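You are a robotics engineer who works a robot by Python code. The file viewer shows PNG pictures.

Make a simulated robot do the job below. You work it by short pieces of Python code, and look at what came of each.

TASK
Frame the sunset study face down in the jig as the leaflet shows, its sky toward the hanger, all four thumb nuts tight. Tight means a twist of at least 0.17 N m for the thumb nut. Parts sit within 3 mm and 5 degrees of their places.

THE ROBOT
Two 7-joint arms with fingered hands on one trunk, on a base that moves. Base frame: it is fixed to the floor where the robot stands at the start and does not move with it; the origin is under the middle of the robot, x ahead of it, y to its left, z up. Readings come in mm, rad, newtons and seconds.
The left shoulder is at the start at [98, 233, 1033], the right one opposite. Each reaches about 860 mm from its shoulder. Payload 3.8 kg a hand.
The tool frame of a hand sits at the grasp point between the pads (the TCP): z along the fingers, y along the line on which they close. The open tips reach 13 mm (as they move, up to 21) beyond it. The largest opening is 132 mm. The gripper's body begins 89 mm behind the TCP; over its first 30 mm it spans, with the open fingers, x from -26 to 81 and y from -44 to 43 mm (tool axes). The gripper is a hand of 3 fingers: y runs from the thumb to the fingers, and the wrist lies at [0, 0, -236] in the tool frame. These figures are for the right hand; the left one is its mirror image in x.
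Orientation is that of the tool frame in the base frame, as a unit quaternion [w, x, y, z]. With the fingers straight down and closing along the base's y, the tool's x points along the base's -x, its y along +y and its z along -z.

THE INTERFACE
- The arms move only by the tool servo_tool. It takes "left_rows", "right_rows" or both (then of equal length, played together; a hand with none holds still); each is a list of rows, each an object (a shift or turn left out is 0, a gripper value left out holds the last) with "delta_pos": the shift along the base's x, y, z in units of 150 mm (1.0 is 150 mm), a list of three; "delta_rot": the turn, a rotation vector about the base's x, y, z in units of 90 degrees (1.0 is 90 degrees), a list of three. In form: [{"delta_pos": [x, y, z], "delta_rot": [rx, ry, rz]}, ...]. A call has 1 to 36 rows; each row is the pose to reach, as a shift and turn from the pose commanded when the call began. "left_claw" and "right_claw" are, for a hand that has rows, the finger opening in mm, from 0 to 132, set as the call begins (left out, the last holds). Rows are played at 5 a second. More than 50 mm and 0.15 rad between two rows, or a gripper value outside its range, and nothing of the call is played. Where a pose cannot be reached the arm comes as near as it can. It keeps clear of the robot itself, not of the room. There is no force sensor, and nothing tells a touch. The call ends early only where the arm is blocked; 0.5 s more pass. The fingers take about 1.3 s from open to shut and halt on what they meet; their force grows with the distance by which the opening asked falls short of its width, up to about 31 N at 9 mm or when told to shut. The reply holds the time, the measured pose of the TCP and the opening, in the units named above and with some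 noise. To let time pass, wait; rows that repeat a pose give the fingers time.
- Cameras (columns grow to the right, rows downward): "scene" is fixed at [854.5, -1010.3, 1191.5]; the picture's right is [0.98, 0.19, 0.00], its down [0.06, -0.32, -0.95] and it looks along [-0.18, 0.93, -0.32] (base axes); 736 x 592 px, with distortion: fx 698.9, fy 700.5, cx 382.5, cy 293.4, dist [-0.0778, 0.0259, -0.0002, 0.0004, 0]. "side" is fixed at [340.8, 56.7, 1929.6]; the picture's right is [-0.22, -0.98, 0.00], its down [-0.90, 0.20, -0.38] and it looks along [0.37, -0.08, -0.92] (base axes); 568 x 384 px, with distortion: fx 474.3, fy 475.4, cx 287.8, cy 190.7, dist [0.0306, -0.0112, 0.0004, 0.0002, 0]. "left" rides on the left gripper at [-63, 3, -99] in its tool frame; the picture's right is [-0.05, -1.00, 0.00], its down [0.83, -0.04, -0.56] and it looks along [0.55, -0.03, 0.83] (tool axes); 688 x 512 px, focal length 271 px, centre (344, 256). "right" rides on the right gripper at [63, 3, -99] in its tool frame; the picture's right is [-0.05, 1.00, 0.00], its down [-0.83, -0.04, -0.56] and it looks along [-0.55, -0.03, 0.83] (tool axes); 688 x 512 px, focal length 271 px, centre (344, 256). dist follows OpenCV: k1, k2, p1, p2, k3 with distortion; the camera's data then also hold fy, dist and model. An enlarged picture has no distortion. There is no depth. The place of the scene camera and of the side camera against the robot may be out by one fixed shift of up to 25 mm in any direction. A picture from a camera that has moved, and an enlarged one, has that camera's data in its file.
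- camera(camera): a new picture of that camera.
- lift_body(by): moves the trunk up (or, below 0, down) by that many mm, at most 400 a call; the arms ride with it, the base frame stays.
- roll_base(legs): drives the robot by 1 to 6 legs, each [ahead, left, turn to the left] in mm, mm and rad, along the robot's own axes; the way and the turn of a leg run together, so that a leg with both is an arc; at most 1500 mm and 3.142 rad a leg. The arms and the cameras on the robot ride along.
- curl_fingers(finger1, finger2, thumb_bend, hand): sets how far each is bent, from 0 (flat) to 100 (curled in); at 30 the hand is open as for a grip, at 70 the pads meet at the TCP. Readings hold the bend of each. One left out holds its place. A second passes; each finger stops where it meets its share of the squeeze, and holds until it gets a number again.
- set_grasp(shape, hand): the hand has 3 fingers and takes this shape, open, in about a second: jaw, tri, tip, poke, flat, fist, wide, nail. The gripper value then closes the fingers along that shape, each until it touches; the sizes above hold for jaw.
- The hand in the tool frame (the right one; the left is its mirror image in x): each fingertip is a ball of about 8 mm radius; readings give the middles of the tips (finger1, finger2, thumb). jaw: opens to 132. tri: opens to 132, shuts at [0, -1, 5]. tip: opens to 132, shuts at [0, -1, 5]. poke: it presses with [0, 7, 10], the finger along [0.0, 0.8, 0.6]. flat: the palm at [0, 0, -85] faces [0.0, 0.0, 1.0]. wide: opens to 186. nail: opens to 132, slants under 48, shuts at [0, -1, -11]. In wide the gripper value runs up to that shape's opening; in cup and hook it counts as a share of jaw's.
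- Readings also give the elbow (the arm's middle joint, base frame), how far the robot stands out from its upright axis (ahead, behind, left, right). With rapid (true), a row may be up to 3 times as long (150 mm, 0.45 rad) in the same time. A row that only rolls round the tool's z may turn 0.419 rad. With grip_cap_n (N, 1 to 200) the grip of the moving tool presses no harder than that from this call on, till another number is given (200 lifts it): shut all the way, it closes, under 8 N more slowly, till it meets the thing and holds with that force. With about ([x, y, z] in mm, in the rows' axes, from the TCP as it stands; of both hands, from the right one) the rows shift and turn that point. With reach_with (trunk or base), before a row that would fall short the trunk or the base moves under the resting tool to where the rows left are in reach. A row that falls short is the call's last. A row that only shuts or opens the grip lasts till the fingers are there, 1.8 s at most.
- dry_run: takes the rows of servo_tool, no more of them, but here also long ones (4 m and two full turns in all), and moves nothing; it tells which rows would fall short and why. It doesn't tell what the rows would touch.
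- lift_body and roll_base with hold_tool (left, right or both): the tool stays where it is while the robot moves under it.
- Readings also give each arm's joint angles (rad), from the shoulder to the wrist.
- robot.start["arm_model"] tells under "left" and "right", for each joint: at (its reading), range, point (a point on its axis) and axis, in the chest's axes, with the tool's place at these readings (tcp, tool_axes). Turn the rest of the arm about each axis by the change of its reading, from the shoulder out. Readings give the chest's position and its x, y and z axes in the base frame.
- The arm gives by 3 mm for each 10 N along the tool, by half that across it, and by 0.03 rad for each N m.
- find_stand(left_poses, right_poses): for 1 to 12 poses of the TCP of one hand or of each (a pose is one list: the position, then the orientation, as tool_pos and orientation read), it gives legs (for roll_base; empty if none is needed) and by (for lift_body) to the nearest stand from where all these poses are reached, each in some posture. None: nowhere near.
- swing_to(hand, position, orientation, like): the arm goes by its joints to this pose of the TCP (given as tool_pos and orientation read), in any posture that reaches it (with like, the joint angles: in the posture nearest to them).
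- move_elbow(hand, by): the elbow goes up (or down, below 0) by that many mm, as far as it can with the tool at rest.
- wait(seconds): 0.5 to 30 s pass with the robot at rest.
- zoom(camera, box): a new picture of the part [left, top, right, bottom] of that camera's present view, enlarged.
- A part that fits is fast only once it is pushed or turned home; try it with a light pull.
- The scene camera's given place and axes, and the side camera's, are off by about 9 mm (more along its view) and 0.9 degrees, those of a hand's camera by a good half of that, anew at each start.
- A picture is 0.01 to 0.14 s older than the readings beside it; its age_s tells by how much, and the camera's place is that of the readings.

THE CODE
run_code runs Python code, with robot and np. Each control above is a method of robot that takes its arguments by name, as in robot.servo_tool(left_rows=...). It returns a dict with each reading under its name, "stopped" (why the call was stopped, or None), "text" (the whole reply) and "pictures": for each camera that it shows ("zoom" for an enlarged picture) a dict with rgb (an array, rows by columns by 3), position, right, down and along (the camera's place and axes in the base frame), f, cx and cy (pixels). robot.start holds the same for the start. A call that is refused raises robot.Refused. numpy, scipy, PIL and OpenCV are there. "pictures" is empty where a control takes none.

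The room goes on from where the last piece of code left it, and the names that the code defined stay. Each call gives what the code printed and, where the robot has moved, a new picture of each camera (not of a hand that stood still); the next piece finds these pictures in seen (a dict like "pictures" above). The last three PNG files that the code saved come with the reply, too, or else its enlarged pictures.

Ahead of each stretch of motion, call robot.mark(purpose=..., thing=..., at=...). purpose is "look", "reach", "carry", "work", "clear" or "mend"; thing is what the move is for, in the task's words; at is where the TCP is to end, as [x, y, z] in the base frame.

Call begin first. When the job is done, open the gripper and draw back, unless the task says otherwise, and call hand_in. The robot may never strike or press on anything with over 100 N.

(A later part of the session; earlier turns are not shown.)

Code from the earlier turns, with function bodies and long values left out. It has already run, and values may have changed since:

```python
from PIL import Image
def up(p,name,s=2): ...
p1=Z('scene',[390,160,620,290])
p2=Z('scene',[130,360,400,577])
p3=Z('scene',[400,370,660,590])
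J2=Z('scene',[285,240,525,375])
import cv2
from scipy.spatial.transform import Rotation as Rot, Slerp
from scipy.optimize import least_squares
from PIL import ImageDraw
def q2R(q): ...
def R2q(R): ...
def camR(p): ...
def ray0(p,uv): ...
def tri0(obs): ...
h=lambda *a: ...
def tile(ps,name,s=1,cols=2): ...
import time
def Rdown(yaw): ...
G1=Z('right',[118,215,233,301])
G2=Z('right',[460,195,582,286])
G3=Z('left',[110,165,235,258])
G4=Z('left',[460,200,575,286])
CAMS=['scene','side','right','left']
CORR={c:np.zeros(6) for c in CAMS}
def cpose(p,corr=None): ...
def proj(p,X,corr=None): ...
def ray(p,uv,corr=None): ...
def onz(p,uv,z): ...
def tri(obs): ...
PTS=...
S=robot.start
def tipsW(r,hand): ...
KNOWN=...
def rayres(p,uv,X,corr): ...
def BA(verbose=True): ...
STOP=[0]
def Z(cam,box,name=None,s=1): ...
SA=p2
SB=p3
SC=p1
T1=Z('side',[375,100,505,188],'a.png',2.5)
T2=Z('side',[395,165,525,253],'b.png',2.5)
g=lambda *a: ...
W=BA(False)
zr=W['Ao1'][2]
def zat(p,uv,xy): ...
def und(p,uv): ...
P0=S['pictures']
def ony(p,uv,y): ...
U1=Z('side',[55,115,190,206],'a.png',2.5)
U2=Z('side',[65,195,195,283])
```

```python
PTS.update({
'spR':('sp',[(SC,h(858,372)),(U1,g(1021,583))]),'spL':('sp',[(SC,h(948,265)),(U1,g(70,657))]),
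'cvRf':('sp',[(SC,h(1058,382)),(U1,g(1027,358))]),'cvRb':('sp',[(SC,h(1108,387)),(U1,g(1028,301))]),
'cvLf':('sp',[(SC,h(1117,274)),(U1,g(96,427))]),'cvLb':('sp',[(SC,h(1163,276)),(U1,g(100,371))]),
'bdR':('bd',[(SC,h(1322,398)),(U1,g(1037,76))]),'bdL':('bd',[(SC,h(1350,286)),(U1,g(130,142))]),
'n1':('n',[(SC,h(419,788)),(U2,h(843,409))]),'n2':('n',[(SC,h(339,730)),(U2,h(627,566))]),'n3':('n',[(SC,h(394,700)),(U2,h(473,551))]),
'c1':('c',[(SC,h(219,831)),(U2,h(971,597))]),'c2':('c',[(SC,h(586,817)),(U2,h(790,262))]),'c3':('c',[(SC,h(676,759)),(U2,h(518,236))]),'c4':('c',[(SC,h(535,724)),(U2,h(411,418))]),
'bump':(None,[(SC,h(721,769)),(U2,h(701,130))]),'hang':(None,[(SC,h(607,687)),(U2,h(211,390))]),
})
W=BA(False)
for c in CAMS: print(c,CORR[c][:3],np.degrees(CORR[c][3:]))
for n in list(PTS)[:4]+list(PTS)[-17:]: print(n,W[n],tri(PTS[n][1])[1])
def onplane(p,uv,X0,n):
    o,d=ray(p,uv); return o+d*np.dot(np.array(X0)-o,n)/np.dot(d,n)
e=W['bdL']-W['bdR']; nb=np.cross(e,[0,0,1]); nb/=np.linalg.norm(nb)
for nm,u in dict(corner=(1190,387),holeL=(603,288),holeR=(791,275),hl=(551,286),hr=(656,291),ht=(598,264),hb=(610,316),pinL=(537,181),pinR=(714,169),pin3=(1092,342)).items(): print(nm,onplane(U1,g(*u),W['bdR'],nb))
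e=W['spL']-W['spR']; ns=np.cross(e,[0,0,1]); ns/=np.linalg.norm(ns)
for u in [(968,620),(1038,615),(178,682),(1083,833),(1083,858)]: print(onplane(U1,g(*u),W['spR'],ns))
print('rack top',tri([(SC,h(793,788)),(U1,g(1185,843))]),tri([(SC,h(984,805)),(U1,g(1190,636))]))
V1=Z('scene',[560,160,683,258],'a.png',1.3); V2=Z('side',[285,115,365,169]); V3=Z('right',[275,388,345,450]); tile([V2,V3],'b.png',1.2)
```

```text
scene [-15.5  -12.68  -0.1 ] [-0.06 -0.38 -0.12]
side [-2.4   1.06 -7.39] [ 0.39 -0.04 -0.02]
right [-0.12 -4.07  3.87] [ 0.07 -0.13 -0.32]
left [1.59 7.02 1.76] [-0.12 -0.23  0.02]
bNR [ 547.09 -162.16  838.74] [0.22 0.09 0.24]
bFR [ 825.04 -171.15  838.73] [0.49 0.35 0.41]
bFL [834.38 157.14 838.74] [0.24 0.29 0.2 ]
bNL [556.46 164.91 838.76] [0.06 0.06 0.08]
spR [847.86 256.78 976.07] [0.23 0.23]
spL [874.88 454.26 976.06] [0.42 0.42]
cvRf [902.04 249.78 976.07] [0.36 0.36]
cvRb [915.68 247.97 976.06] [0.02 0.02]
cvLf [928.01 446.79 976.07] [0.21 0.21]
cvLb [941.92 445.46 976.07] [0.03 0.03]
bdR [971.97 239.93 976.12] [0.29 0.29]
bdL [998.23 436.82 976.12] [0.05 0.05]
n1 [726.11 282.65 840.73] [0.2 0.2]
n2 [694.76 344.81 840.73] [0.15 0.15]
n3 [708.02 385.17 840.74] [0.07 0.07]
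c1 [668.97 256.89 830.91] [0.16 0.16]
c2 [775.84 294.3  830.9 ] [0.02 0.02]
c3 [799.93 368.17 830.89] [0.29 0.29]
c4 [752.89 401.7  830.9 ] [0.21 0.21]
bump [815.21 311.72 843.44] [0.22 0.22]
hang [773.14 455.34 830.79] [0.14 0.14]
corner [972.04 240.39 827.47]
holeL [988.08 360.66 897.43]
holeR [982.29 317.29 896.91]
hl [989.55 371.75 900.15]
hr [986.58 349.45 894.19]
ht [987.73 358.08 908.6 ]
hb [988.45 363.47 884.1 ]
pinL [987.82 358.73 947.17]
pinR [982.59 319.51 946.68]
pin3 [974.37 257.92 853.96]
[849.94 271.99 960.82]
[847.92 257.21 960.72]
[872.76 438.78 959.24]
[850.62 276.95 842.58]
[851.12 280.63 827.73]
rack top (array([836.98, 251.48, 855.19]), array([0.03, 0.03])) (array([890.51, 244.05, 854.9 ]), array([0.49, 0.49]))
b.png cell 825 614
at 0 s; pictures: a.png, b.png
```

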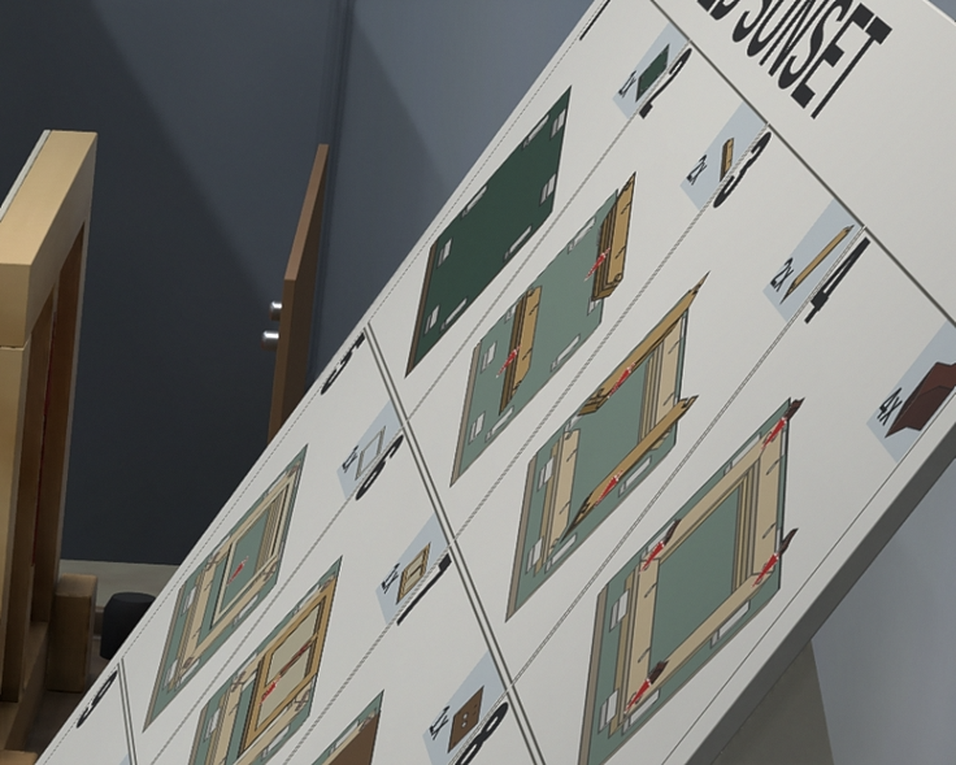

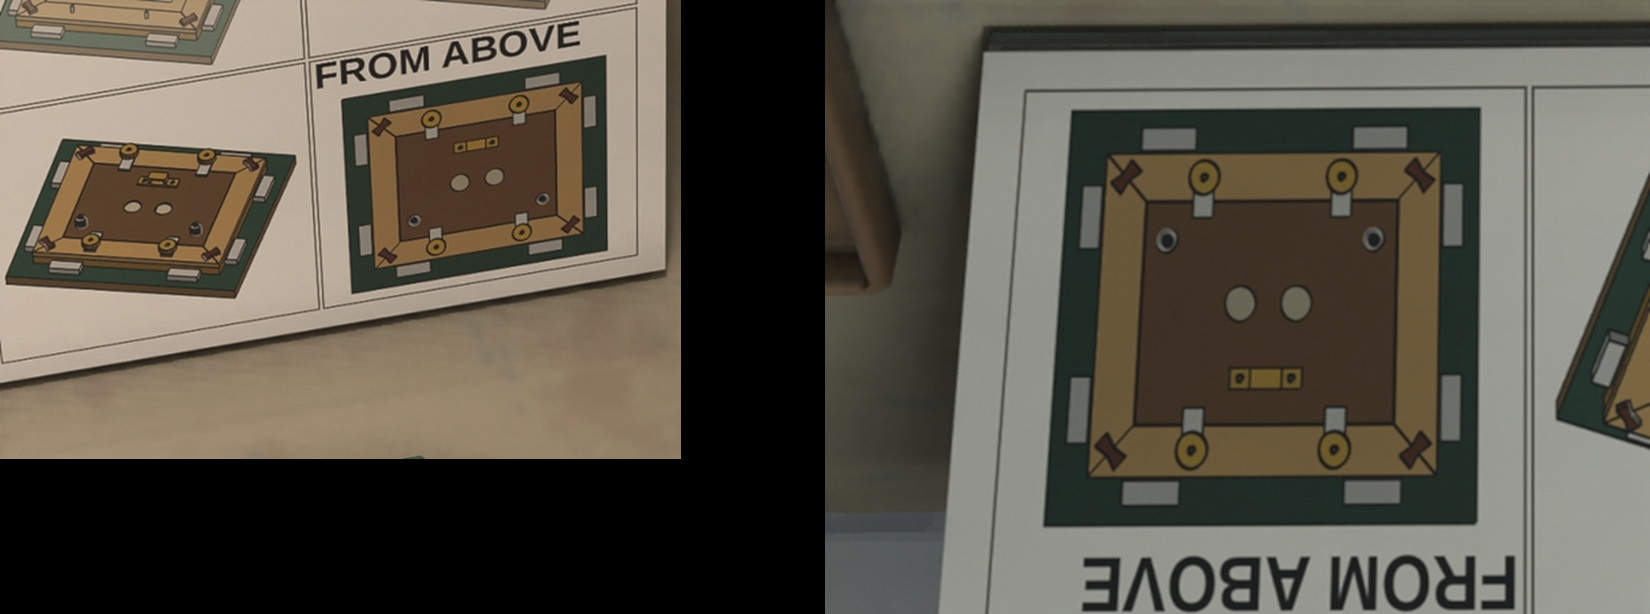

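```python
AM=S['arm_model']
def rv(v): return Rot.from_rotvec(v).as_matrix()
def Rz(d): return rv([0,0,np.radians(d)])
def fk(hand,q,chest):
    m=AM[hand]; R=np.eye(3); t=np.zeros(3); pts=[]
    for i in range(7):
        a=np.array(m['axis'][i]); a=a/np.linalg.norm(a); p=np.array(m['point'][i])
        pts.append(R@p+t)
        Ri=rv(a*(q[i]-m['at'][i])); t=t+R@(p-Ri@p); R=R@Ri
    P=R@np.array(m['tcp'])+t; Rt=R@np.array(m['tool_axes']).T
    c,Cx=chest
    return c+Cx@P, Cx@Rt, c+np.array(pts)@Cx.T
def chest_of(r,d=(0,0,0)): return np.array(r['chest position'])+np.array(d,float),np.array(r['chest axes']).T
def ik(hand,P,R,chest,q0,wreg=0.3):
    rg=np.array(AM[hand]['range']); q0=np.clip(q0,rg[:,0]+1e-3,rg[:,1]-1e-3)
    def res(q):
        p,Rt,_=fk(hand,q,chest)
        return np.concatenate([p-P,200*Rot.from_matrix(Rt@R.T).as_rotvec(),wreg*(q-q0)])
    s=least_squares(res,q0,bounds=(rg[:,0],rg[:,1])); return s.x,np.linalg.norm(s.fun[:6])
print(fk('right',S['right_joint angles'],chest_of(S))[0],fk('left',S['left_joint angles'],chest_of(S))[0])
for d in [(270,-30,0),(285,0,0)]:
  print(d); ch=chest_of(S,d)
  for nm,P,yw in [('A',(636,-424,848),0),('A',(636,-424,848),180),('C',(811,-442,848),184),('C',(811,-442,848),4),('D',(919,-429,848),-5),('D',(919,-429,848),175),('far',(783,-6,860),0),('far',(783,-6,860),180),('near',(599,0,860),0),('near',(599,0,860),180),('L',(695,114,860),90),('R',(687,-120,860),90),('kFL',(786,111,865),45),('kNL',(602,117,865),135),('key',(578,-552,845),-15)]:
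    q,e=ik('right',np.array(P,float),Rdown(yw),ch,np.array(S['right_joint angles']))
    print(nm,yw,q,round(e,1),fk('right',q,ch)[2][3])
```

```text
[ 422.49 -120.92 1027.81] [ 545.97  315.96 1027.68]
(270, -30, 0)
A 0 [ 1.87  2.08 -1.33  2.27  1.83 -1.41  0.63] 0.0 [ 380.25 -573.73 1124.19]
A 180 [ 1.94  2.08 -1.39  2.27  1.82 -1.42 -2.51] 0.0 [ 380.19 -574.66 1121.27]
C 184 [ 1.71  1.56 -1.04  1.57  1.69 -1.63 -2.77] 0.0 [ 530.1  -542.9  1063.92]
C 4 [ 1.77  1.57 -1.12  1.57  1.71 -1.6   0.37] 0.0 [ 529.58 -542.17 1070.88]
D -5 [ 1.92  1.19 -1.16  0.96  1.58 -1.68  0.3 ] 0.0 [ 623.6  -462.21 1052.  ]
D 175 [ 1.92  1.19 -1.16  0.96  1.58 -1.68 -2.84] 0.0 [ 623.48 -462.38 1051.81]
far 0 [ 2.11  0.62 -1.18  1.51  1.62 -1.71  1.35] 0.0 [ 690.44 -287.11 1053.49]
far 180 [ 2.09  0.62 -1.15  1.51  1.6  -1.73 -1.79] 0.0 [ 690.84 -286.37 1047.56]
near 0 [ 2.16  0.63 -1.2   2.12  1.74 -1.63  1.97] 0.0 [ 688.77 -284.33 1072.84]
near 180 [ 2.04  0.57 -1.07  2.11  1.68 -1.78 -1.15] 0.0 [ 691.78 -276.91 1031.81]
L 90 [ 2.2   0.31 -1.2   1.45  1.63 -1.69  0.05] 0.0 [ 680.51 -182.28 1058.66]
R 90 [ 1.93  1.   -1.03  2.11  1.7  -1.75 -0.01] 0.0 [ 656.26 -411.96 1039.53]
kFL 45 [ 2.24  0.26 -1.23  1.06  1.62 -1.68  0.5 ] 0.0 [ 674.55 -164.27 1066.53]
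kNL 135 [ 2.21  0.27 -1.16  1.71  1.66 -1.71 -0.43] 0.0 [ 676.88 -169.31 1058.44]
key -15 [ 1.96  2.39 -1.57  2.1   1.83 -1.4   0.39] 0.0 [ 282.38 -561.55 1125.31]
(285, 0, 0)
A 0 [ 1.9   2.18 -1.4   2.25  1.84 -1.4   0.51] 0.0 [ 364.83 -542.51 1127.16]
A 180 [ 2.    2.17 -1.48  2.25  1.82 -1.43 -2.63] 0.0 [ 364.61 -544.72 1120.1 ]
C 184 [ 1.69  1.64 -1.06  1.57  1.72 -1.59 -2.84] 0.0 [ 523.28 -523.21 1073.1 ]
C 4 [ 1.75  1.65 -1.15  1.58  1.74 -1.57  0.3 ] 0.0 [ 523.02 -522.32 1078.98]
D -5 [ 1.89  1.26 -1.15  1.    1.59 -1.67  0.26] 0.0 [ 622.47 -451.37 1053.03]
D 175 [ 1.88  1.26 -1.14  1.    1.59 -1.68 -2.88] 0.0 [ 622.41 -451.52 1052.25]
far 0 [ 2.07  0.72 -1.16  1.65  1.63 -1.72  1.39] 0.0 [ 701.47 -290.18 1051.4 ]
far 180 [ 2.04  0.71 -1.12  1.65  1.61 -1.75 -1.75] 0.0 [ 702.14 -288.94 1042.61]
near 0 [ 2.16  0.71 -1.18  2.24  1.77 -1.62  2.01] 0.0 [ 700.5  -280.63 1076.37]
near 180 [ 2.    0.64 -1.03  2.23  1.71 -1.79 -1.1 ] 0.0 [ 704.94 -270.79 1026.33]
L 90 [ 2.16  0.4  -1.18  1.62  1.63 -1.71  0.12] 0.0 [ 702.06 -182.01 1054.63]
R 90 [ 1.9   1.1  -0.99  2.21  1.73 -1.74 -0.01] 0.0 [ 653.71 -412.02 1041.3 ]
kFL 45 [ 2.2   0.38 -1.21  1.27  1.62 -1.7   0.59] 0.0 [ 699.77 -172.67 1062.56]
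kNL 135 [ 2.18  0.34 -1.15  1.86  1.67 -1.72 -0.35] 0.0 [ 698.23 -162.23 1054.54]
key -15 [ 1.98  2.43 -1.61  2.04  1.82 -1.41  0.28] 0.0 [ 282.76 -527.94 1122.23]
at 0 s; pictures: none, as the robot has not moved
```

```python
CMD={}; LAST=[S]; LOG=[]
def pose(r,hand): return np.array(r[hand+'_tool_pos'],float),q2R(r[hand+'_orientation'])
def sync(r,hands=('left','right')):
    for hd in hands: CMD[hd]=pose(r,hd)
def yaw_of(R): return float(np.degrees(np.arctan2(R[1,1],R[0,1])))
def rep(r,hand):
    P,R=pose(r,hand); s=f"t={r['t']} {hand} P={P} yaw={yaw_of(R):.2f} z={R[:,2].round(3).tolist()} w={r[hand+'_grip_width']} stop={r['stopped']}"
    if hand in CMD: s+=f" err={P-CMD[hand][0]} rerr={np.degrees(Rot.from_matrix(R@CMD[hand][1].T).as_rotvec())}"
    print(s)
def took(r):
    STOP[0]+=1; LAST[0]=r; LOG.append({k:v for k,v in r.items() if k!='pictures'}); return r
robot.mark(purpose='reach',thing='long rail',at=[682,-120,1028])
r=took(robot.roll_base(legs=[[260,0,0]]))
print(r['text']); sync(r)
```

```text
t: 6.2
left_tool_pos: [795.6, 316.0, 1028.3]
left_orientation: [0.0, -0.001, 1.0, 0.0]
left_grip_width: 132.1
left_shape: jaw
left_bend: [30.0, 30.0, 30.0]
left_fingertips: [[-11.6, 74.0, 5.1], [11.6, 74.2, 4.9], [-0.3, -75.6, 4.3]]
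left_joint angles: [2.232, 1.354, -1.115, 1.41, -1.344, 2.011, -0.929]
left_elbow: [564.6, 453.4, 1133.4]
right_tool_pos: [671.0, -121.6, 1028.5]
right_orientation: [-0.001, 0.001, 1.0, 0.0]
right_grip_width: 131.9
right_shape: jaw
right_bend: [30.0, 30.0, 30.0]
right_fingertips: [[11.7, 74.0, 4.7], [-11.9, 74.0, 4.5], [-0.5, -75.0, 4.1]]
right_joint angles: [2.224, 1.061, -0.876, 1.88, 2.014, -2.011, -0.094]
right_elbow: [616.9, -380.0, 1125.4]
trunk travel left (down, up): [-325.0, 157.0]
robot x, y, heading: [251.1, -1.9, -0.002]
stands out: [633.0, 283.0, 521.0, 452.0]
chest position: [298.8, 0.5, 1024.9]
chest axes: [[0.8578, -0.0007, -0.5141], [0.0008, 1.0, 0.0], [0.5141, -0.0004, 0.8578]]
stopped in leg 1: the robot was blocked (the scanner: something stands in the base's way); the commanded pose is now the measured one
at 6 s; pictures: scene, right, left, side
```

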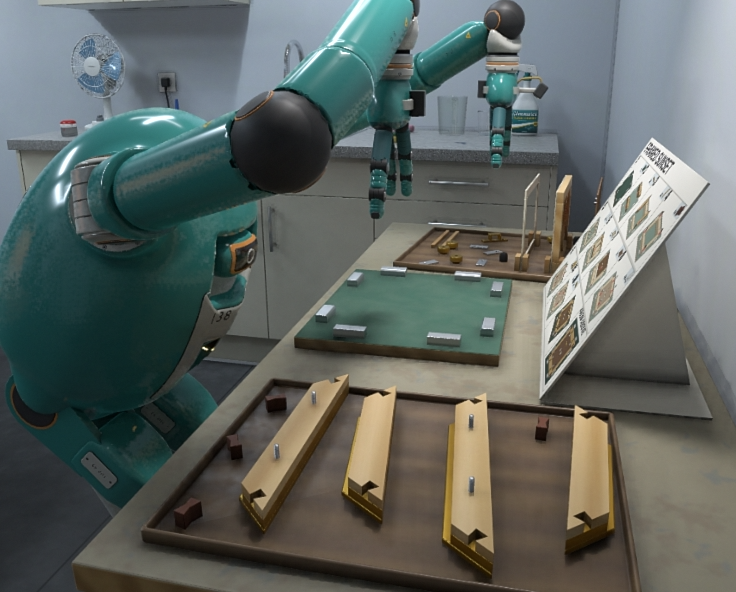

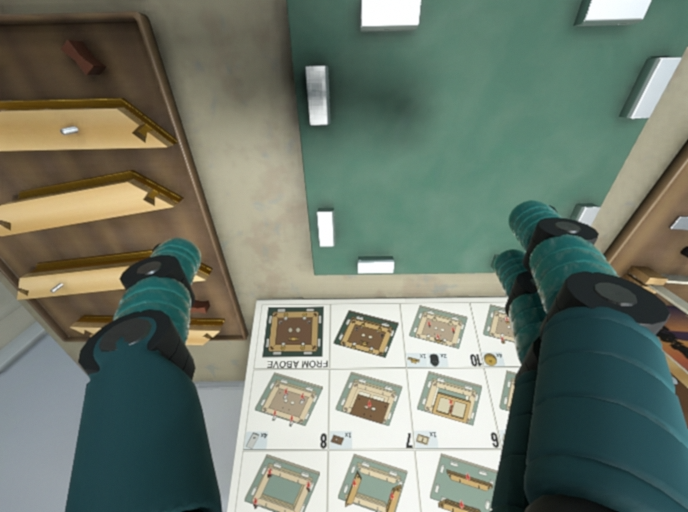

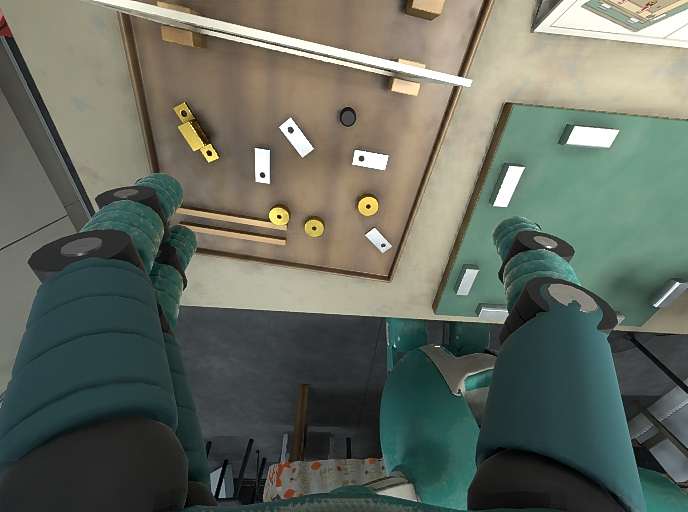

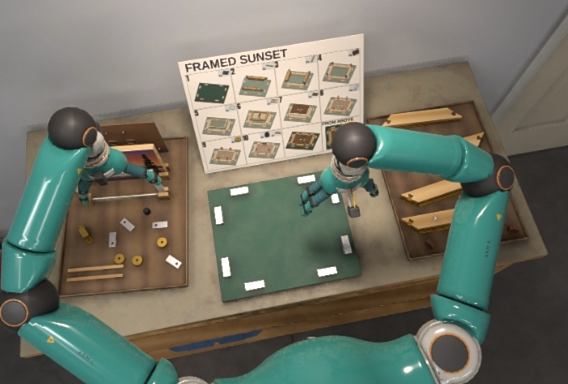

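```python
for rr,pp in ((S,P0),(LAST[0],seen)):
    for hd in ('right','left'):
        P,R=pose(rr,hd); p=pp[hd]; print(hd,(p['position']-P)@R,(R.T@camR(p)).round(4).ravel().tolist())
def view(cam):
    p=robot.camera(camera=cam)['pictures'][cam]; p['cam']=cam; p['stop']=STOP[0]; return p
def ZP(cam,X,k=6,base=None):
    b=base or view(cam); H,Wd=b['rgb'].shape[:2]; u,v=proj(b,X); w=Wd/k; hh=H/k
    l=min(max(u-w/2,0),Wd-w); t=min(max(v-hh/2,0),H-hh)
    return Z(cam,[l,t,l+w,t+hh])
def crop(p,uv,half=60,s=2,marks=(),label=''):
    im=Image.fromarray(p['rgb']); u,v=uv
    c=im.transform((int(2*half*s),int(2*half*s)),Image.AFFINE,(1/s,0,u-half,0,1/s,v-half),Image.BICUBIC)
    d=ImageDraw.Draw(c)
    for (a,b),col in marks:
        x=(a-u+half)*s;y=(b-v+half)*s
        for dx,dy in((1,0),(-1,0),(0,1),(0,-1)): d.line([x+3*dx,y+3*dy,x+9*dx,y+9*dy],fill=col)
    d.text((2,2),label,fill=(255,255,0)); return np.array(c)
def snapc(p,uv,win=12):
    gr=cv2.GaussianBlur(cv2.cvtColor(p['rgb'],cv2.COLOR_RGB2GRAY).astype(np.float32),(0,0),1.0)
    c=np.array([[uv]],np.float32)-0.5
    for w in (win,max(5,win//2)): c=cv2.cornerSubPix(gr,c,(w,w),(-1,-1),(3,50,0.01))
    return c[0,0].astype(float)+0.5
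def snaph(p,uv,rad):
    gr=p['rgb'].astype(float).mean(2); yy,xx=np.mgrid[:gr.shape[0],:gr.shape[1]]; c=np.array(uv,float)
    for it in range(4):
        m=np.hypot(xx+.5-c[0],yy+.5-c[1])<rad; lo,hi=np.percentile(gr[m],[8,85]); k=m&(gr<(lo*.3+hi*.7)); c=np.array([xx[k].mean()+.5,yy[k].mean()+.5])
    return c
cands=[];cs=[]
for cam,names in (('right',['bFR','R1a','R1b','R2a','R2b','F1a','F1b','L1a','L1b','Ao1','Ai1','Bo1','Bi1','Co1','Co2','Do1']),('left',['bFL','bNL','L1a','L1b','L2a','L2b','F2a','F2b','N2b','spR','n1','n2','n3','c1','c2','c3','c4','hang'])):
    b=view(cam)
    for n in names:
        p=ZP(cam,W[n],base=b); uv=proj(p,W[n])
        sn=snaph(p,uv,30) if n[0] in 'nch' else snapc(p,uv,16)
        cands.append((n,p,sn)); cs.append(crop(p,uv,50,2,[(uv,(255,0,0)),(sn,(0,255,255))],f'{len(cands)-1} {cam[0]} {n}'))
tile(cs,'a.png',cols=7)
```

```text
right [ 61.4    1.48 -99.98] [-0.0513, -0.8298, -0.5557, 0.9987, -0.043, -0.028, -0.0006, -0.5564, 0.8309]
left [-61.91   3.48 -98.  ] [-0.0495, 0.8315, 0.5533, -0.9988, -0.0408, -0.028, -0.0006, -0.554, 0.8325]
right [ 62.31   3.98 -98.58] [-0.0527, -0.8301, -0.5551, 0.9986, -0.0429, -0.0307, 0.0017, -0.556, 0.8312]
left [-62.01   3.28 -99.  ] [-0.0501, 0.8309, 0.5542, -0.9987, -0.0416, -0.028, -0.0003, -0.5549, 0.8319]
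a.png cell 200 200
at 6 s; pictures: a.png
```

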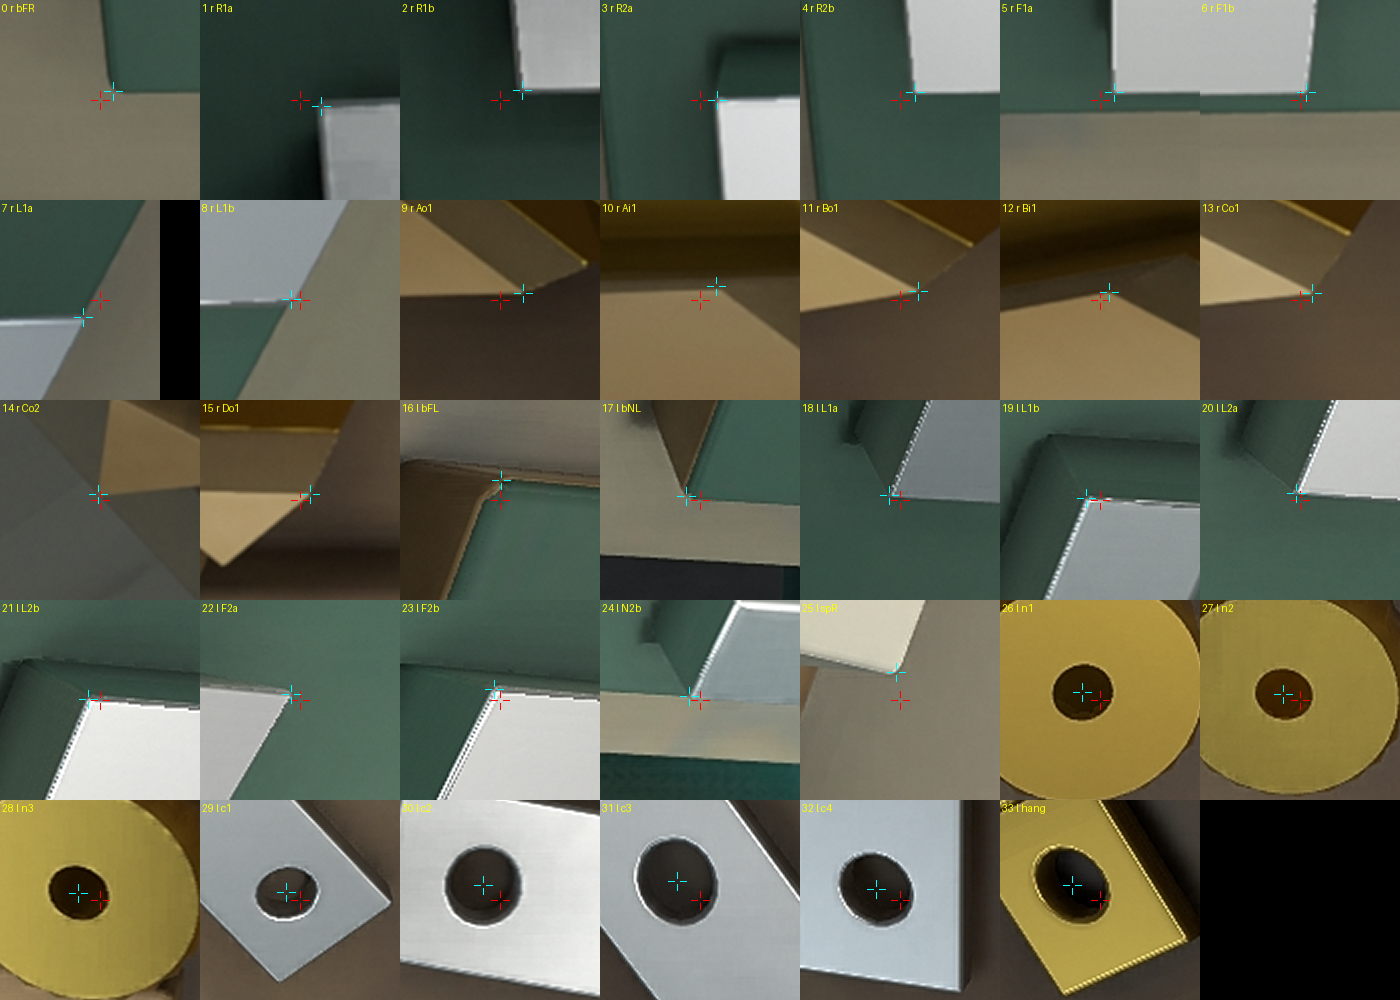

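```python
MOUNT={'right':(np.array([62.5,3,-99.]),None),'left':(np.array([-62.5,3,-99.]),None)}
for hd,sg in (('right',1),('left',-1)):
    Ms=[pose(rr,hd)[1].T@camR(pp[hd]) for rr,pp in ((S,P0),(LAST[0],seen))]
    MOUNT[hd]=(MOUNT[hd][0],Rot.from_matrix(Ms).mean().as_matrix())
READ={0:S,1:LAST[0]}
def took(r):
    STOP[0]+=1; LAST[0]=r; READ[STOP[0]]={k:v for k,v in r.items() if k!='pictures'}; return r
TP={}    # (hand,stop)->tool pose estimate
DS={}    # (hand,stop)->small correction (base frame)
def toolest(p):
    key=(p['cam'],p['stop'])
    if key not in TP:
        P,R=pose(READ[p['stop']],p['cam']); m,M=MOUNT[p['cam']]
        R2=camR(p)@M.T; Rm=Rot.from_matrix([R,R2]).mean().as_matrix()
        TP[key]=((P+np.array(p['position'])-Rm@m)/2,Rm)
    return TP[key]
def tpose(p,ds=None):
    P,R=toolest(p); d=(DS if ds is None else ds).get((p['cam'],p['stop']))
    if d is not None: P=P+d[:3]; R=rv(d[3:])@R
    return P,R
def cpose(p,corr=None):
    c=(corr or CORR)[p['cam']]
    if p['cam'] in MOUNT:
        P,Rt=tpose(p,corr.get('ds') if corr else None); m,M=MOUNT[p['cam']]; o=P+Rt@m; R=Rt@M
    else:
        if '_R' not in p: p['_R']=camR(p)
        o=np.array(p['position'],float); R=p['_R']
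    return o+R@c[:3], R@rv(c[3:])
for k,(n,p,sn) in enumerate(cands):
    if k in (16,): continue
    PTS[n][1].append((p,sn))
TIP0={hd:np.array(S[hd+'_fingertips']) for hd in MOUNT}
TANG=[(G1,1,134,2,1),(G1,0,496,2,-1),(G2,1,29,0,1),(G2,0,272,0,1),(G2,1,305,1,1),(G2,0,192,1,1),
      (G3,1,43,0,1),(G3,0,407,0,-1),(G3,1,329,1,1),(G3,0,481,1,-1),(G4,1,94,2,1),(G4,0,193,2,1)]
TOOLPTS=[]  # (pic, uv, (hand,stop), point in tool frame, sigma)
for (p,uv,Xk,s_),(hd,i) in zip(KNOWN,[('right',2),('right',0),('right',1),('left',2),('left',1),('left',0),('right',1),('right',0),('left',2)]):
    TOOLPTS.append((p,uv,(hd,0),TIP0[hd][i],s_*.7))
def BA(verbose=True):
    names=list(PTS); groups=sorted({PTS[n][0] for n in names if PTS[n][0]})
    pics={id(p):p for n in names for p,uv in PTS[n][1]}
    for t in TOOLPTS+TANG: pics[id(t[0])]=t[0]
    for p in pics.values():
        if p['cam'] in MOUNT: toolest(p)
    keys=sorted({(p['cam'],p['stop']) for p in pics.values() if p['cam'] in MOUNT}|{t[2] for t in TOOLPTS})
    X0=np.array([tri(PTS[n][1])[0] for n in names]); ng=len(groups); nk=len(keys)
    x0=np.concatenate([CORR[c] for c in CAMS]+[np.zeros(3),[8.]]+[[np.mean([X0[i][2] for i,n in enumerate(names) if PTS[n][0]==g_]) for g_ in groups]]+[DS.get(k,np.zeros(6)) for k in keys]+[X0.ravel()])
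    rep_={}
    for p in pics.values(): rep_.setdefault((p['cam'],p['stop'] if p['cam'] in MOUNT else 0),p)
    rk=list(rep_); ck=lambda p: rk.index((p['cam'],p['stop'] if p['cam'] in MOUNT else 0))
    O=[(i,ck(p),(uv[0]-p['cx'])/p['f'],(uv[1]-p['cy'])/p['f'],0.2 if p['cam'] in MOUNT and p['f']>1400 else 0.4) for i,n in enumerate(names) for p,uv in PTS[n][1]]
    O=np.array(O); oi=O[:,0].astype(int); oc=O[:,1].astype(int)
    gi=np.array([i for i,n in enumerate(names) if PTS[n][0]]); gg=np.array([groups.index(PTS[names[i]][0]) for i in gi])
    def un(x):
        corr={c:x[6*i:6*i+6] for i,c in enumerate(CAMS)}; corr['ds']=dict(zip(keys,x[28+ng:28+ng+6*nk].reshape(-1,6)))
        return corr,x[24:27],x[27],x[28:28+ng],x[28+ng+6*nk:].reshape(-1,3)
    Rf={c:camR(P0[c]) for c in('scene','side')}
    def res(x):
        corr,sh,rb,zg,X=un(x); out=[]
        for c in CAMS:
            if c in Rf: out+=[(corr[c][:3]-sh@Rf[c])/np.array([5,5,9]),corr[c][3:]/0.01]
            else: out+=[corr[c][:3]/3.5,corr[c][3:]/0.006]
        out+=[sh/12,[(rb-8)/0.7],(X[gi,2]-zg[gg])/0.1]
        for k in keys: out+=[corr['ds'][k][:3]/0.5,corr['ds'][k][3:]/0.001]
        cp=[cpose(rep_[k],corr) for k in rk]; os=np.array([c[0] for c in cp]); Rs=np.array([c[1] for c in cp])
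        Y=np.einsum('ni,nij->nj',X[oi]-os[oc],Rs[oc]); out+=[(Y[:,0]-Y[:,2]*O[:,2])/O[:,4],(Y[:,1]-Y[:,2]*O[:,3])/O[:,4]]
        for p,uv,k,Xt,s in TOOLPTS:
            P,R=TP[k]; d=corr['ds'][k]; Xk=P+d[:3]+rv(d[3:])@R@Xt; o,Rc=cp[ck(p)]; Yk=(Xk-o)@Rc
            out.append(np.array([Yk[0]-Yk[2]*(uv[0]-p['cx'])/p['f'],Yk[1]-Yk[2]*(uv[1]-p['cy'])/p['f']])/s)
        for p,ax,val,i,sg in TANG:
            m,M=MOUNT[p['cam']]; c=corr[p['cam']]; Yk=(TIP0[p['cam']][i]-m-M@c[:3])@(M@rv(c[3:])); t=(val-(p['cx'],p['cy'])[ax])/p['f']
            out.append([(sg*(Yk[ax]-t*Yk[2])/np.hypot(1,t)-rb)/1.0])
        return np.concatenate(out)
    s=least_squares(res,x0,loss='soft_l1',x_scale='jac',max_nfev=40)
    corr,sh,rb,zg,X=un(s.x); CORR.update({c:corr[c].copy() for c in CAMS}); DS.update({k:v.copy() for k,v in corr['ds'].items()})
    for c in CAMS: print(c,CORR[c][:3],np.degrees(CORR[c][3:]))
    print('rb',round(rb,2),dict(zip(groups,zg.round(1).tolist())),'rms',np.sqrt(np.mean(s.fun**2)).round(2))
    if verbose:
        for k in keys: print(k,DS[k][:3],np.degrees(DS[k][3:]))
        print(s.fun[-len(TANG):])
    return dict(zip(names,X))
t0=time.time(); W=BA(); print(time.time()-t0)
def jigfit():
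    T=[n for n in PTS if PTS[n][0]=='t']; c=np.mean([W[n] for n in T],axis=0)
    a=[]
    for p_,q_,off in (('N1a','N2b',90),('F1a','F2b',90),('R1a','R2b',0),('L1a','L2b',0)):
        d=W[q_]-W[p_]; a.append(np.degrees(np.arctan2(d[1],d[0]))-off)
    return c,np.mean(a),a
JC,JY,_a=jigfit(); print(JC,JY,_a)
for n in [n for n in PTS if PTS[n][0]=='t'][::2]: print(n,(W[n]-JC)@Rz(JY))
def railfit(a):
    o=W[a+'o1']-W[a+'o2']; i=W[a+'i1']-W[a+'i2']; mo=(W[a+'o1']+W[a+'o2'])/2; mi=(W[a+'i1']+W[a+'i2'])/2
    print(a,np.linalg.norm(o).round(1),np.linalg.norm(i).round(1),np.linalg.norm(mo-mi).round(1),np.degrees(np.arctan2((o+i)[1],(o+i)[0])).round(2),(mo+mi)/2)
    return (mo+mi)/2,np.degrees(np.arctan2((o+i)[1],(o+i)[0]))
RAIL={a:railfit(a) for a in 'ABCD'}
```

```text
scene [-12.39 -12.55  -1.99] [-0.08 -0.49 -0.18]
side [-1.4  -0.8  -9.35] [ 0.34 -0.14 -0.15]
right [-2.04 -2.43  3.9 ] [ 0.08  0.13 -0.43]
left [0.15 6.54 2.84] [-0.22  0.01 -0.13]
rb 8.03 {'b': 838.1, 'bd': 975.9, 'c': 830.1, 'n': 840.1, 'r': 851.8, 's': 864.5, 'sp': 975.8, 't': 850.8} rms 0.51
('left', 0) [0.11 0.39 0.21] [ 0.01 -0.01 -0.  ]
('left', 1) [-0.08 -0.11  0.06] [-0.01  0.01  0.01]
('right', 0) [ 0.21 -0.16 -0.59] [-0.03  0.   -0.01]
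('right', 1) [-0.23 -0.05  0.12] [ 0.03 -0.    0.02]
[ 0.39  0.93 -1.22  0.31 -0.67  0.15 -0.15 -0.48 -0.1  -0.36  0.46  0.57]
1.4736723899841309
[691.68  -2.17 850.8 ] -1.5507351270745635 [np.float64(-1.617913725977047), np.float64(-1.5566023270815919), np.float64(-1.5471372486124217), np.float64(-1.4812872066271934)]
N1a [-127.35 -106.95   -0.01]
N2a [-127.15   63.11   -0.02]
F1a [ 127.23 -106.76    0.01]
F2a [127.41  63.23   0.01]
R1a [ -86.81 -152.12    0.01]
R2a [  43.11 -152.16   -0.  ]
L1a [-86.89 152.14  -0.01]
L2a [ 43.31 152.16   0.  ]
A 267.3 201.6 33.0 88.56 [ 637.31 -424.16  851.77]
B 217.1 152.0 32.9 97.16 [ 714.31 -418.79  851.77]
C 267.2 202.0 32.7 94.69 [ 812.46 -442.03  851.76]
D 217.5 152.0 32.8 85.26 [ 920.73 -428.18  851.76]
at 6 s; pictures: none, as the robot has not moved
```

```python
def plan(P0_,R0,wps,v=40.,w=0.14,blend=40.,acc=2.0,minrows=1):
    """wps: list of (P,R or None[,speed]) ; smooth rounded path -> list of poses"""
    Ps=[np.array(P0_,float)];Rs=[R0];vs=[]
    for wp in wps:
        Ps.append(np.array(wp[0],float)); Rs.append(wp[1] if len(wp)>1 and wp[1] is not None else Rs[-1]); vs.append(wp[2] if len(wp)>2 else v)
    dP=[];dR=[];dV=[]
    n=len(Ps)-1; L=[np.linalg.norm(Ps[i+1]-Ps[i]) for i in range(n)]
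    rot=[Rot.from_matrix(Rs[i+1]@Rs[i].T).as_rotvec() for i in range(n)]
    def at(i,s): return Ps[i]+(Ps[i+1]-Ps[i])*s, rot[i]*s
    bl=[0]+[min(blend,L[i]*.45,L[i+1]*.45) for i in range(n-1)]+[0]
    for i in range(n):
        s0=bl[i]/L[i] if L[i]>1e-6 else 0; s1=1-(bl[i+1]/L[i] if L[i]>1e-6 else 0)
        for s in np.linspace(s0,s1,40):
            p,r_=at(i,s); dP.append(p); dR.append(rv(r_)@Rs[i]); dV.append(vs[i])
        if i<n-1 and bl[i+1]>1e-6:
            s2=bl[i+1]/L[i+1]; a=at(i,s1)[0]; c=at(i+1,s2)[0]; b=Ps[i+1]; ra=-rot[i]*(1-s1); rc=rot[i+1]*s2
            for t in np.linspace(0,1,22)[1:-1]:
                dP.append((1-t)**2*a+2*t*(1-t)*b+t*t*c); dR.append(rv((1-t)**2*ra+t*t*rc)@Rs[i+1]); dV.append(vs[i]*(1-t)+vs[i+1]*t)
    dP=np.array(dP); RR=Rot.from_matrix(np.array(dR)); dV=np.array(dV)
    cost=np.maximum(np.linalg.norm(np.diff(dP,axis=0),axis=1)/dV[1:],(RR[1:]*RR[:-1].inv()).magnitude()/w)+1e-9
    T=np.concatenate([[0],np.cumsum(cost)]); tot=T[-1]
    a=min(acc,tot); N=max(minrows,int(np.ceil(tot+a-1e-6)))
    tt=np.linspace(0,1,401); ea=min(.5,a/N) if a>0 else 1e-6; sp=np.minimum(1,np.minimum(tt,1-tt)/ea); cs_=np.concatenate([[0],np.cumsum((sp[1:]+sp[:-1])/2)]); cs_/=cs_[-1]
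    ts=np.interp(np.arange(1,N+1)/N,tt,cs_)*tot
    sl=Slerp(T,RR); return [(np.array([np.interp(t,T,dP[:,k]) for k in range(3)]),sl(min(t,T[-1])).as_matrix()) for t in ts]
def torows(P0_,R0,poses):
    rows=[];prev=np.zeros(3)
    for P,R in poses:
        r_=Rot.from_matrix(R@R0.T).as_rotvec(); a=np.linalg.norm(r_)
        if a>1e-6:
            c=[r_+r_/a*2*np.pi*k for k in(-1,0,1)]; r_=min(c,key=lambda x:np.linalg.norm(x-prev))
        prev=r_; rows.append({'delta_pos':[float(x) for x in (P-P0_)/150],'delta_rot':[float(x) for x in r_/(np.pi/2)]})
    return rows
def play(poses,claw={},cap=None,quiet=False,**kw):
    """poses: {hand:[(P,R)]}"""
    N=max(len(p) for p in poses.values()); poses={k:p+[p[-1]]*(N-len(p)) for k,p in poses.items()}
    for s in range(0,N,36):
        a=dict(kw)
        for hd,p in poses.items():
            a[hd+'_rows']=torows(*CMD[hd],p[s:s+36])
            if s==0 and claw.get(hd) is not None: a[hd+'_claw']=float(claw[hd])
        if cap is not None and s==0: a['grip_cap_n']=cap
        r=took(robot.servo_tool(**a))
        for hd,p in poses.items(): CMD[hd]=p[s:s+36][-1]
        extra=[l for l in r['text'].split('\n') if not any(l.startswith(k) for k in('t:','left_','right_','trunk travel','robot x','stands out','chest '))]
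        if extra: print('NOTE',extra)
        if r['stopped'] or any('measured one' in l for l in extra):
            for hd in poses: rep(r,hd)
            sync(r,poses.keys()); raise RuntimeError('stopped: '+str(r['stopped']))
    if not quiet:
        for hd in poses: rep(r,hd)
    return r
def go(hand,wps,claw=None,cap=None,hold=0,quiet=False,**k):
    p=plan(*CMD[hand],wps,**k); return play({hand:p+[p[-1]]*hold},{hand:claw},cap,quiet)
def grip(hand,wd,cap=None,n=1,quiet=False):
    r=play({hand:[CMD[hand]]*n},{hand:wd},cap,quiet); print('  tips',r[hand+'_fingertips'],r[hand+'_bend']); return r
def dry(hand,wps,**k):
    p=plan(*CMD[hand],wps,**k)
    if len(p)>36: p=[p[int(round(i))] for i in np.linspace(0,len(p)-1,36)]
    print(len(p),robot.dry_run(**{hand+'_rows':torows(*CMD[hand],p)})['text'])
for hd in MOUNT:
    p=view(hd); CMD[hd]=tpose(p); print(hd,CMD[hd][0],yaw_of(CMD[hd][1]))
cA,aA=RAIL['A']; RA=Rdown(aA-90)
wps=[([cA[0],cA[1],960],RA),([cA[0],cA[1],900],RA)]
dry('right',wps)
robot.mark(purpose='reach',thing='long rail',at=[cA[0],cA[1],856])
r=go('right',wps,claw=56); print(r['right_fingertips'],r['right_joint angles'],r['chest position'])
```

```text
right [ 670.86 -121.2  1028.41] 89.88046525485987
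left [ 795.26  316.03 1028.37] 90.13312276211799
15 every row is in reach
right fingertips at the last pose, as now bent (base frame): [[712.0, -414.0, 895.0], [711.0, -438.0, 895.0], [562.0, -422.0, 896.0]]
NOTE ["right joints allow a turn about the tool's z of: [2.443, -3.491]"]
t=9.6 right P=[ 637.4 -424.2  898.6] yaw=-1.46 z=[-0.006, 0.003, -1.0] w=54.9 stop=None err=[ 0.09 -0.04 -1.4 ] rerr=[ 0.17  0.32 -0.02]
[[12.3, 36.5, 5.2], [-11.9, 35.7, 4.8], [-0.3, -37.2, 4.0]] [1.927, 2.058, -1.246, 2.082, 1.909, -1.576, 0.529] [298.7, 0.5, 1025.3]
at 10 s; pictures: scene, right, side
```

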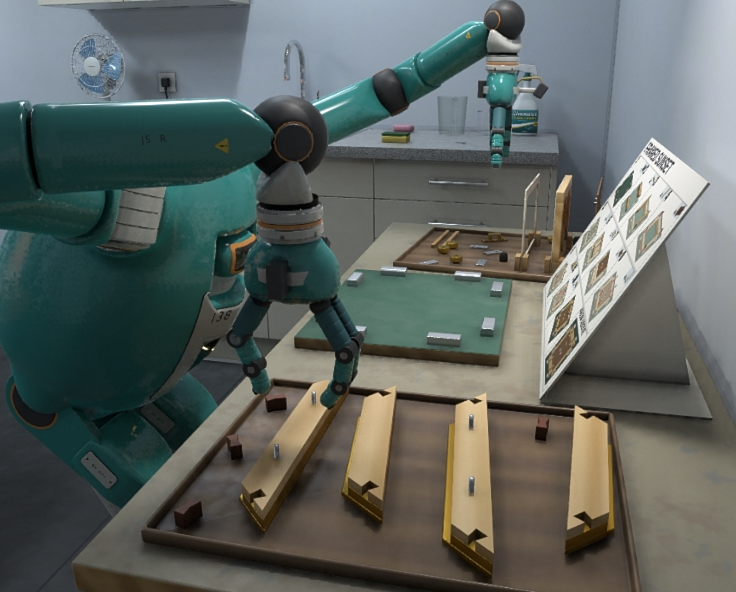

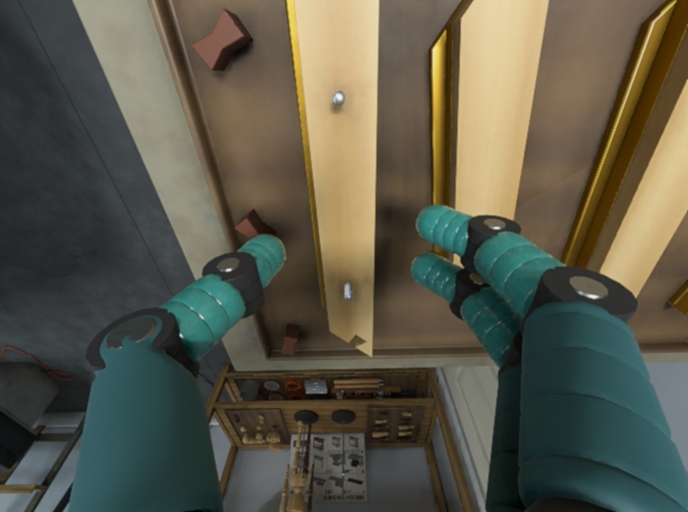

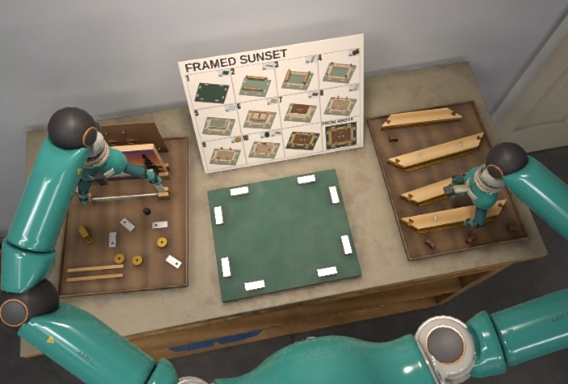

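```python
def check(cam,names,half=50,cols=7,k=6,extra=[]):
    global cands
    cands=[];cs=[]; b=view(cam)
    for n in names:
        p=ZP(cam,W[n],k,base=b); uv=proj(p,W[n])
        try: sn=snaph(p,uv,30) if n[0] in 'nch' else snapc(p,uv,16)
        except Exception: sn=uv
        cands.append((n,p,sn)); cs.append(crop(p,uv,half,100/half,[(uv,(255,0,0)),(sn,(0,255,255))],f'{len(cands)-1} {cam[0]} {n}'))
    tile(cs,'chk.png',cols=min(cols,len(cs)))
check('right',['Ao2','Ai2','As1','As2','Bi1'])
TPn=tpose(view('right')); tips=TPn[0]+np.array(LAST[0]['right_fingertips'])@TPn[1].T; print(TPn[0])
Hs=ZP('scene',TPn[0]+[0,0,15],4.5)
def draw(p,name,pts=(),lines=(),circ=(),s=1.5):
    im=Image.fromarray(p['rgb']); im=im.resize((int(im.width*s),int(im.height*s)),Image.LANCZOS); d=ImageDraw.Draw(im)
    for X in pts:
        x,y=proj(p,X)*s
        for dx,dy in((1,0),(-1,0),(0,1),(0,-1)): d.line([x+2*dx,y+2*dy,x+8*dx,y+8*dy],fill=(255,0,0))
    for L in lines: d.line([tuple(q) for q in proj(p,np.array(L))*s],fill=(255,0,255))
    for X,rad in circ:
        x,y=proj(p,X)*s; rr=rad*p['f']/np.dot(X-cpose(p)[0],cpose(p)[1][:,2])*s; d.ellipse([x-rr,y-rr,x+rr,y+rr],outline=(255,255,0))
    if name: im.save(name)
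    return np.array(im)
draw(Hs,'a.png',circ=[(t,8) for t in tips]);
```

```text
chk.png cell 200 200
[ 638.23 -424.13  898.99]
at 10 s; pictures: chk.png, a.png
```

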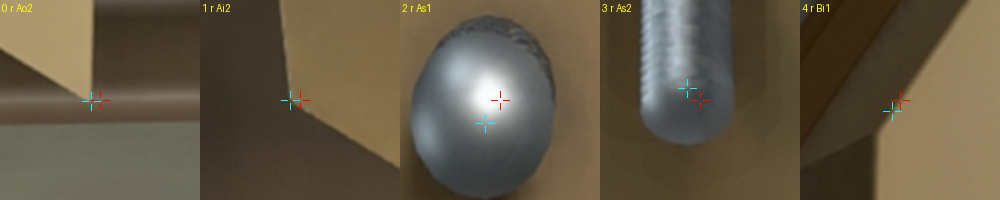

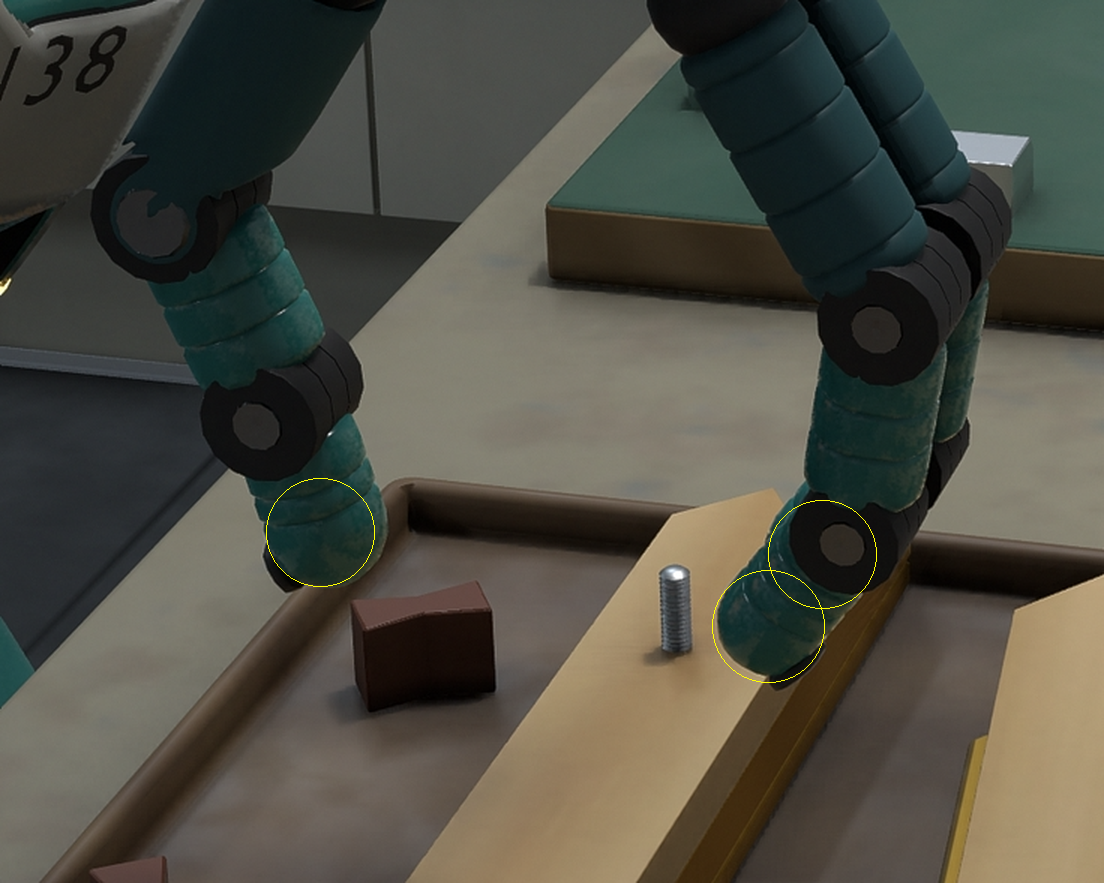

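```python
for k in (0,1): PTS[cands[k][0]][1].append(cands[k][1:])
PTS['As1'][1].append((cands[2][1],proj(cands[2][1],W['As1'])+np.array([-17,15])/2))
PTS['As2'][1].append((cands[3][1],proj(cands[3][1],W['As2'])+np.array([-13,5])/2))
r=go('right',[([cA[0]-0.3,cA[1],850.5],RA)],v=20)
r=grip('right',0,cap=20)
Hs=ZP('scene',[637,-424,850],2.6); 
draw(Hs,'a.png',pts=[W[n] for n in('Ao1','Ai1','Ao2','Ai2','As1','As2')],s=1.3);
```

```text
NOTE ["right joints allow a turn about the tool's z of: [2.443, -3.491]"]
t=10.9 right P=[ 635.9 -423.   848.6] yaw=-1.46 z=[-0.003, 0.003, -1.0] w=54.9 stop=None err=[-1.11  1.16 -1.9 ] rerr=[ 0.16  0.16 -0.02]
NOTE ["right joints allow a turn about the tool's z of: [2.443, -3.491]"]
t=12.6 right P=[ 635.7 -423.2  848.6] yaw=-1.46 z=[-0.003, 0.003, -1.0] w=28.0 stop=None err=[-1.31  0.96 -1.9 ] rerr=[ 0.16  0.16 -0.02]
  tips [[12.5, 23.3, 5.5], [-12.2, 22.4, 4.6], [0.2, -21.3, 4.6]] [61.0, 61.0, 62.0]
at 13 s; pictures: scene, right, side, a.png
```

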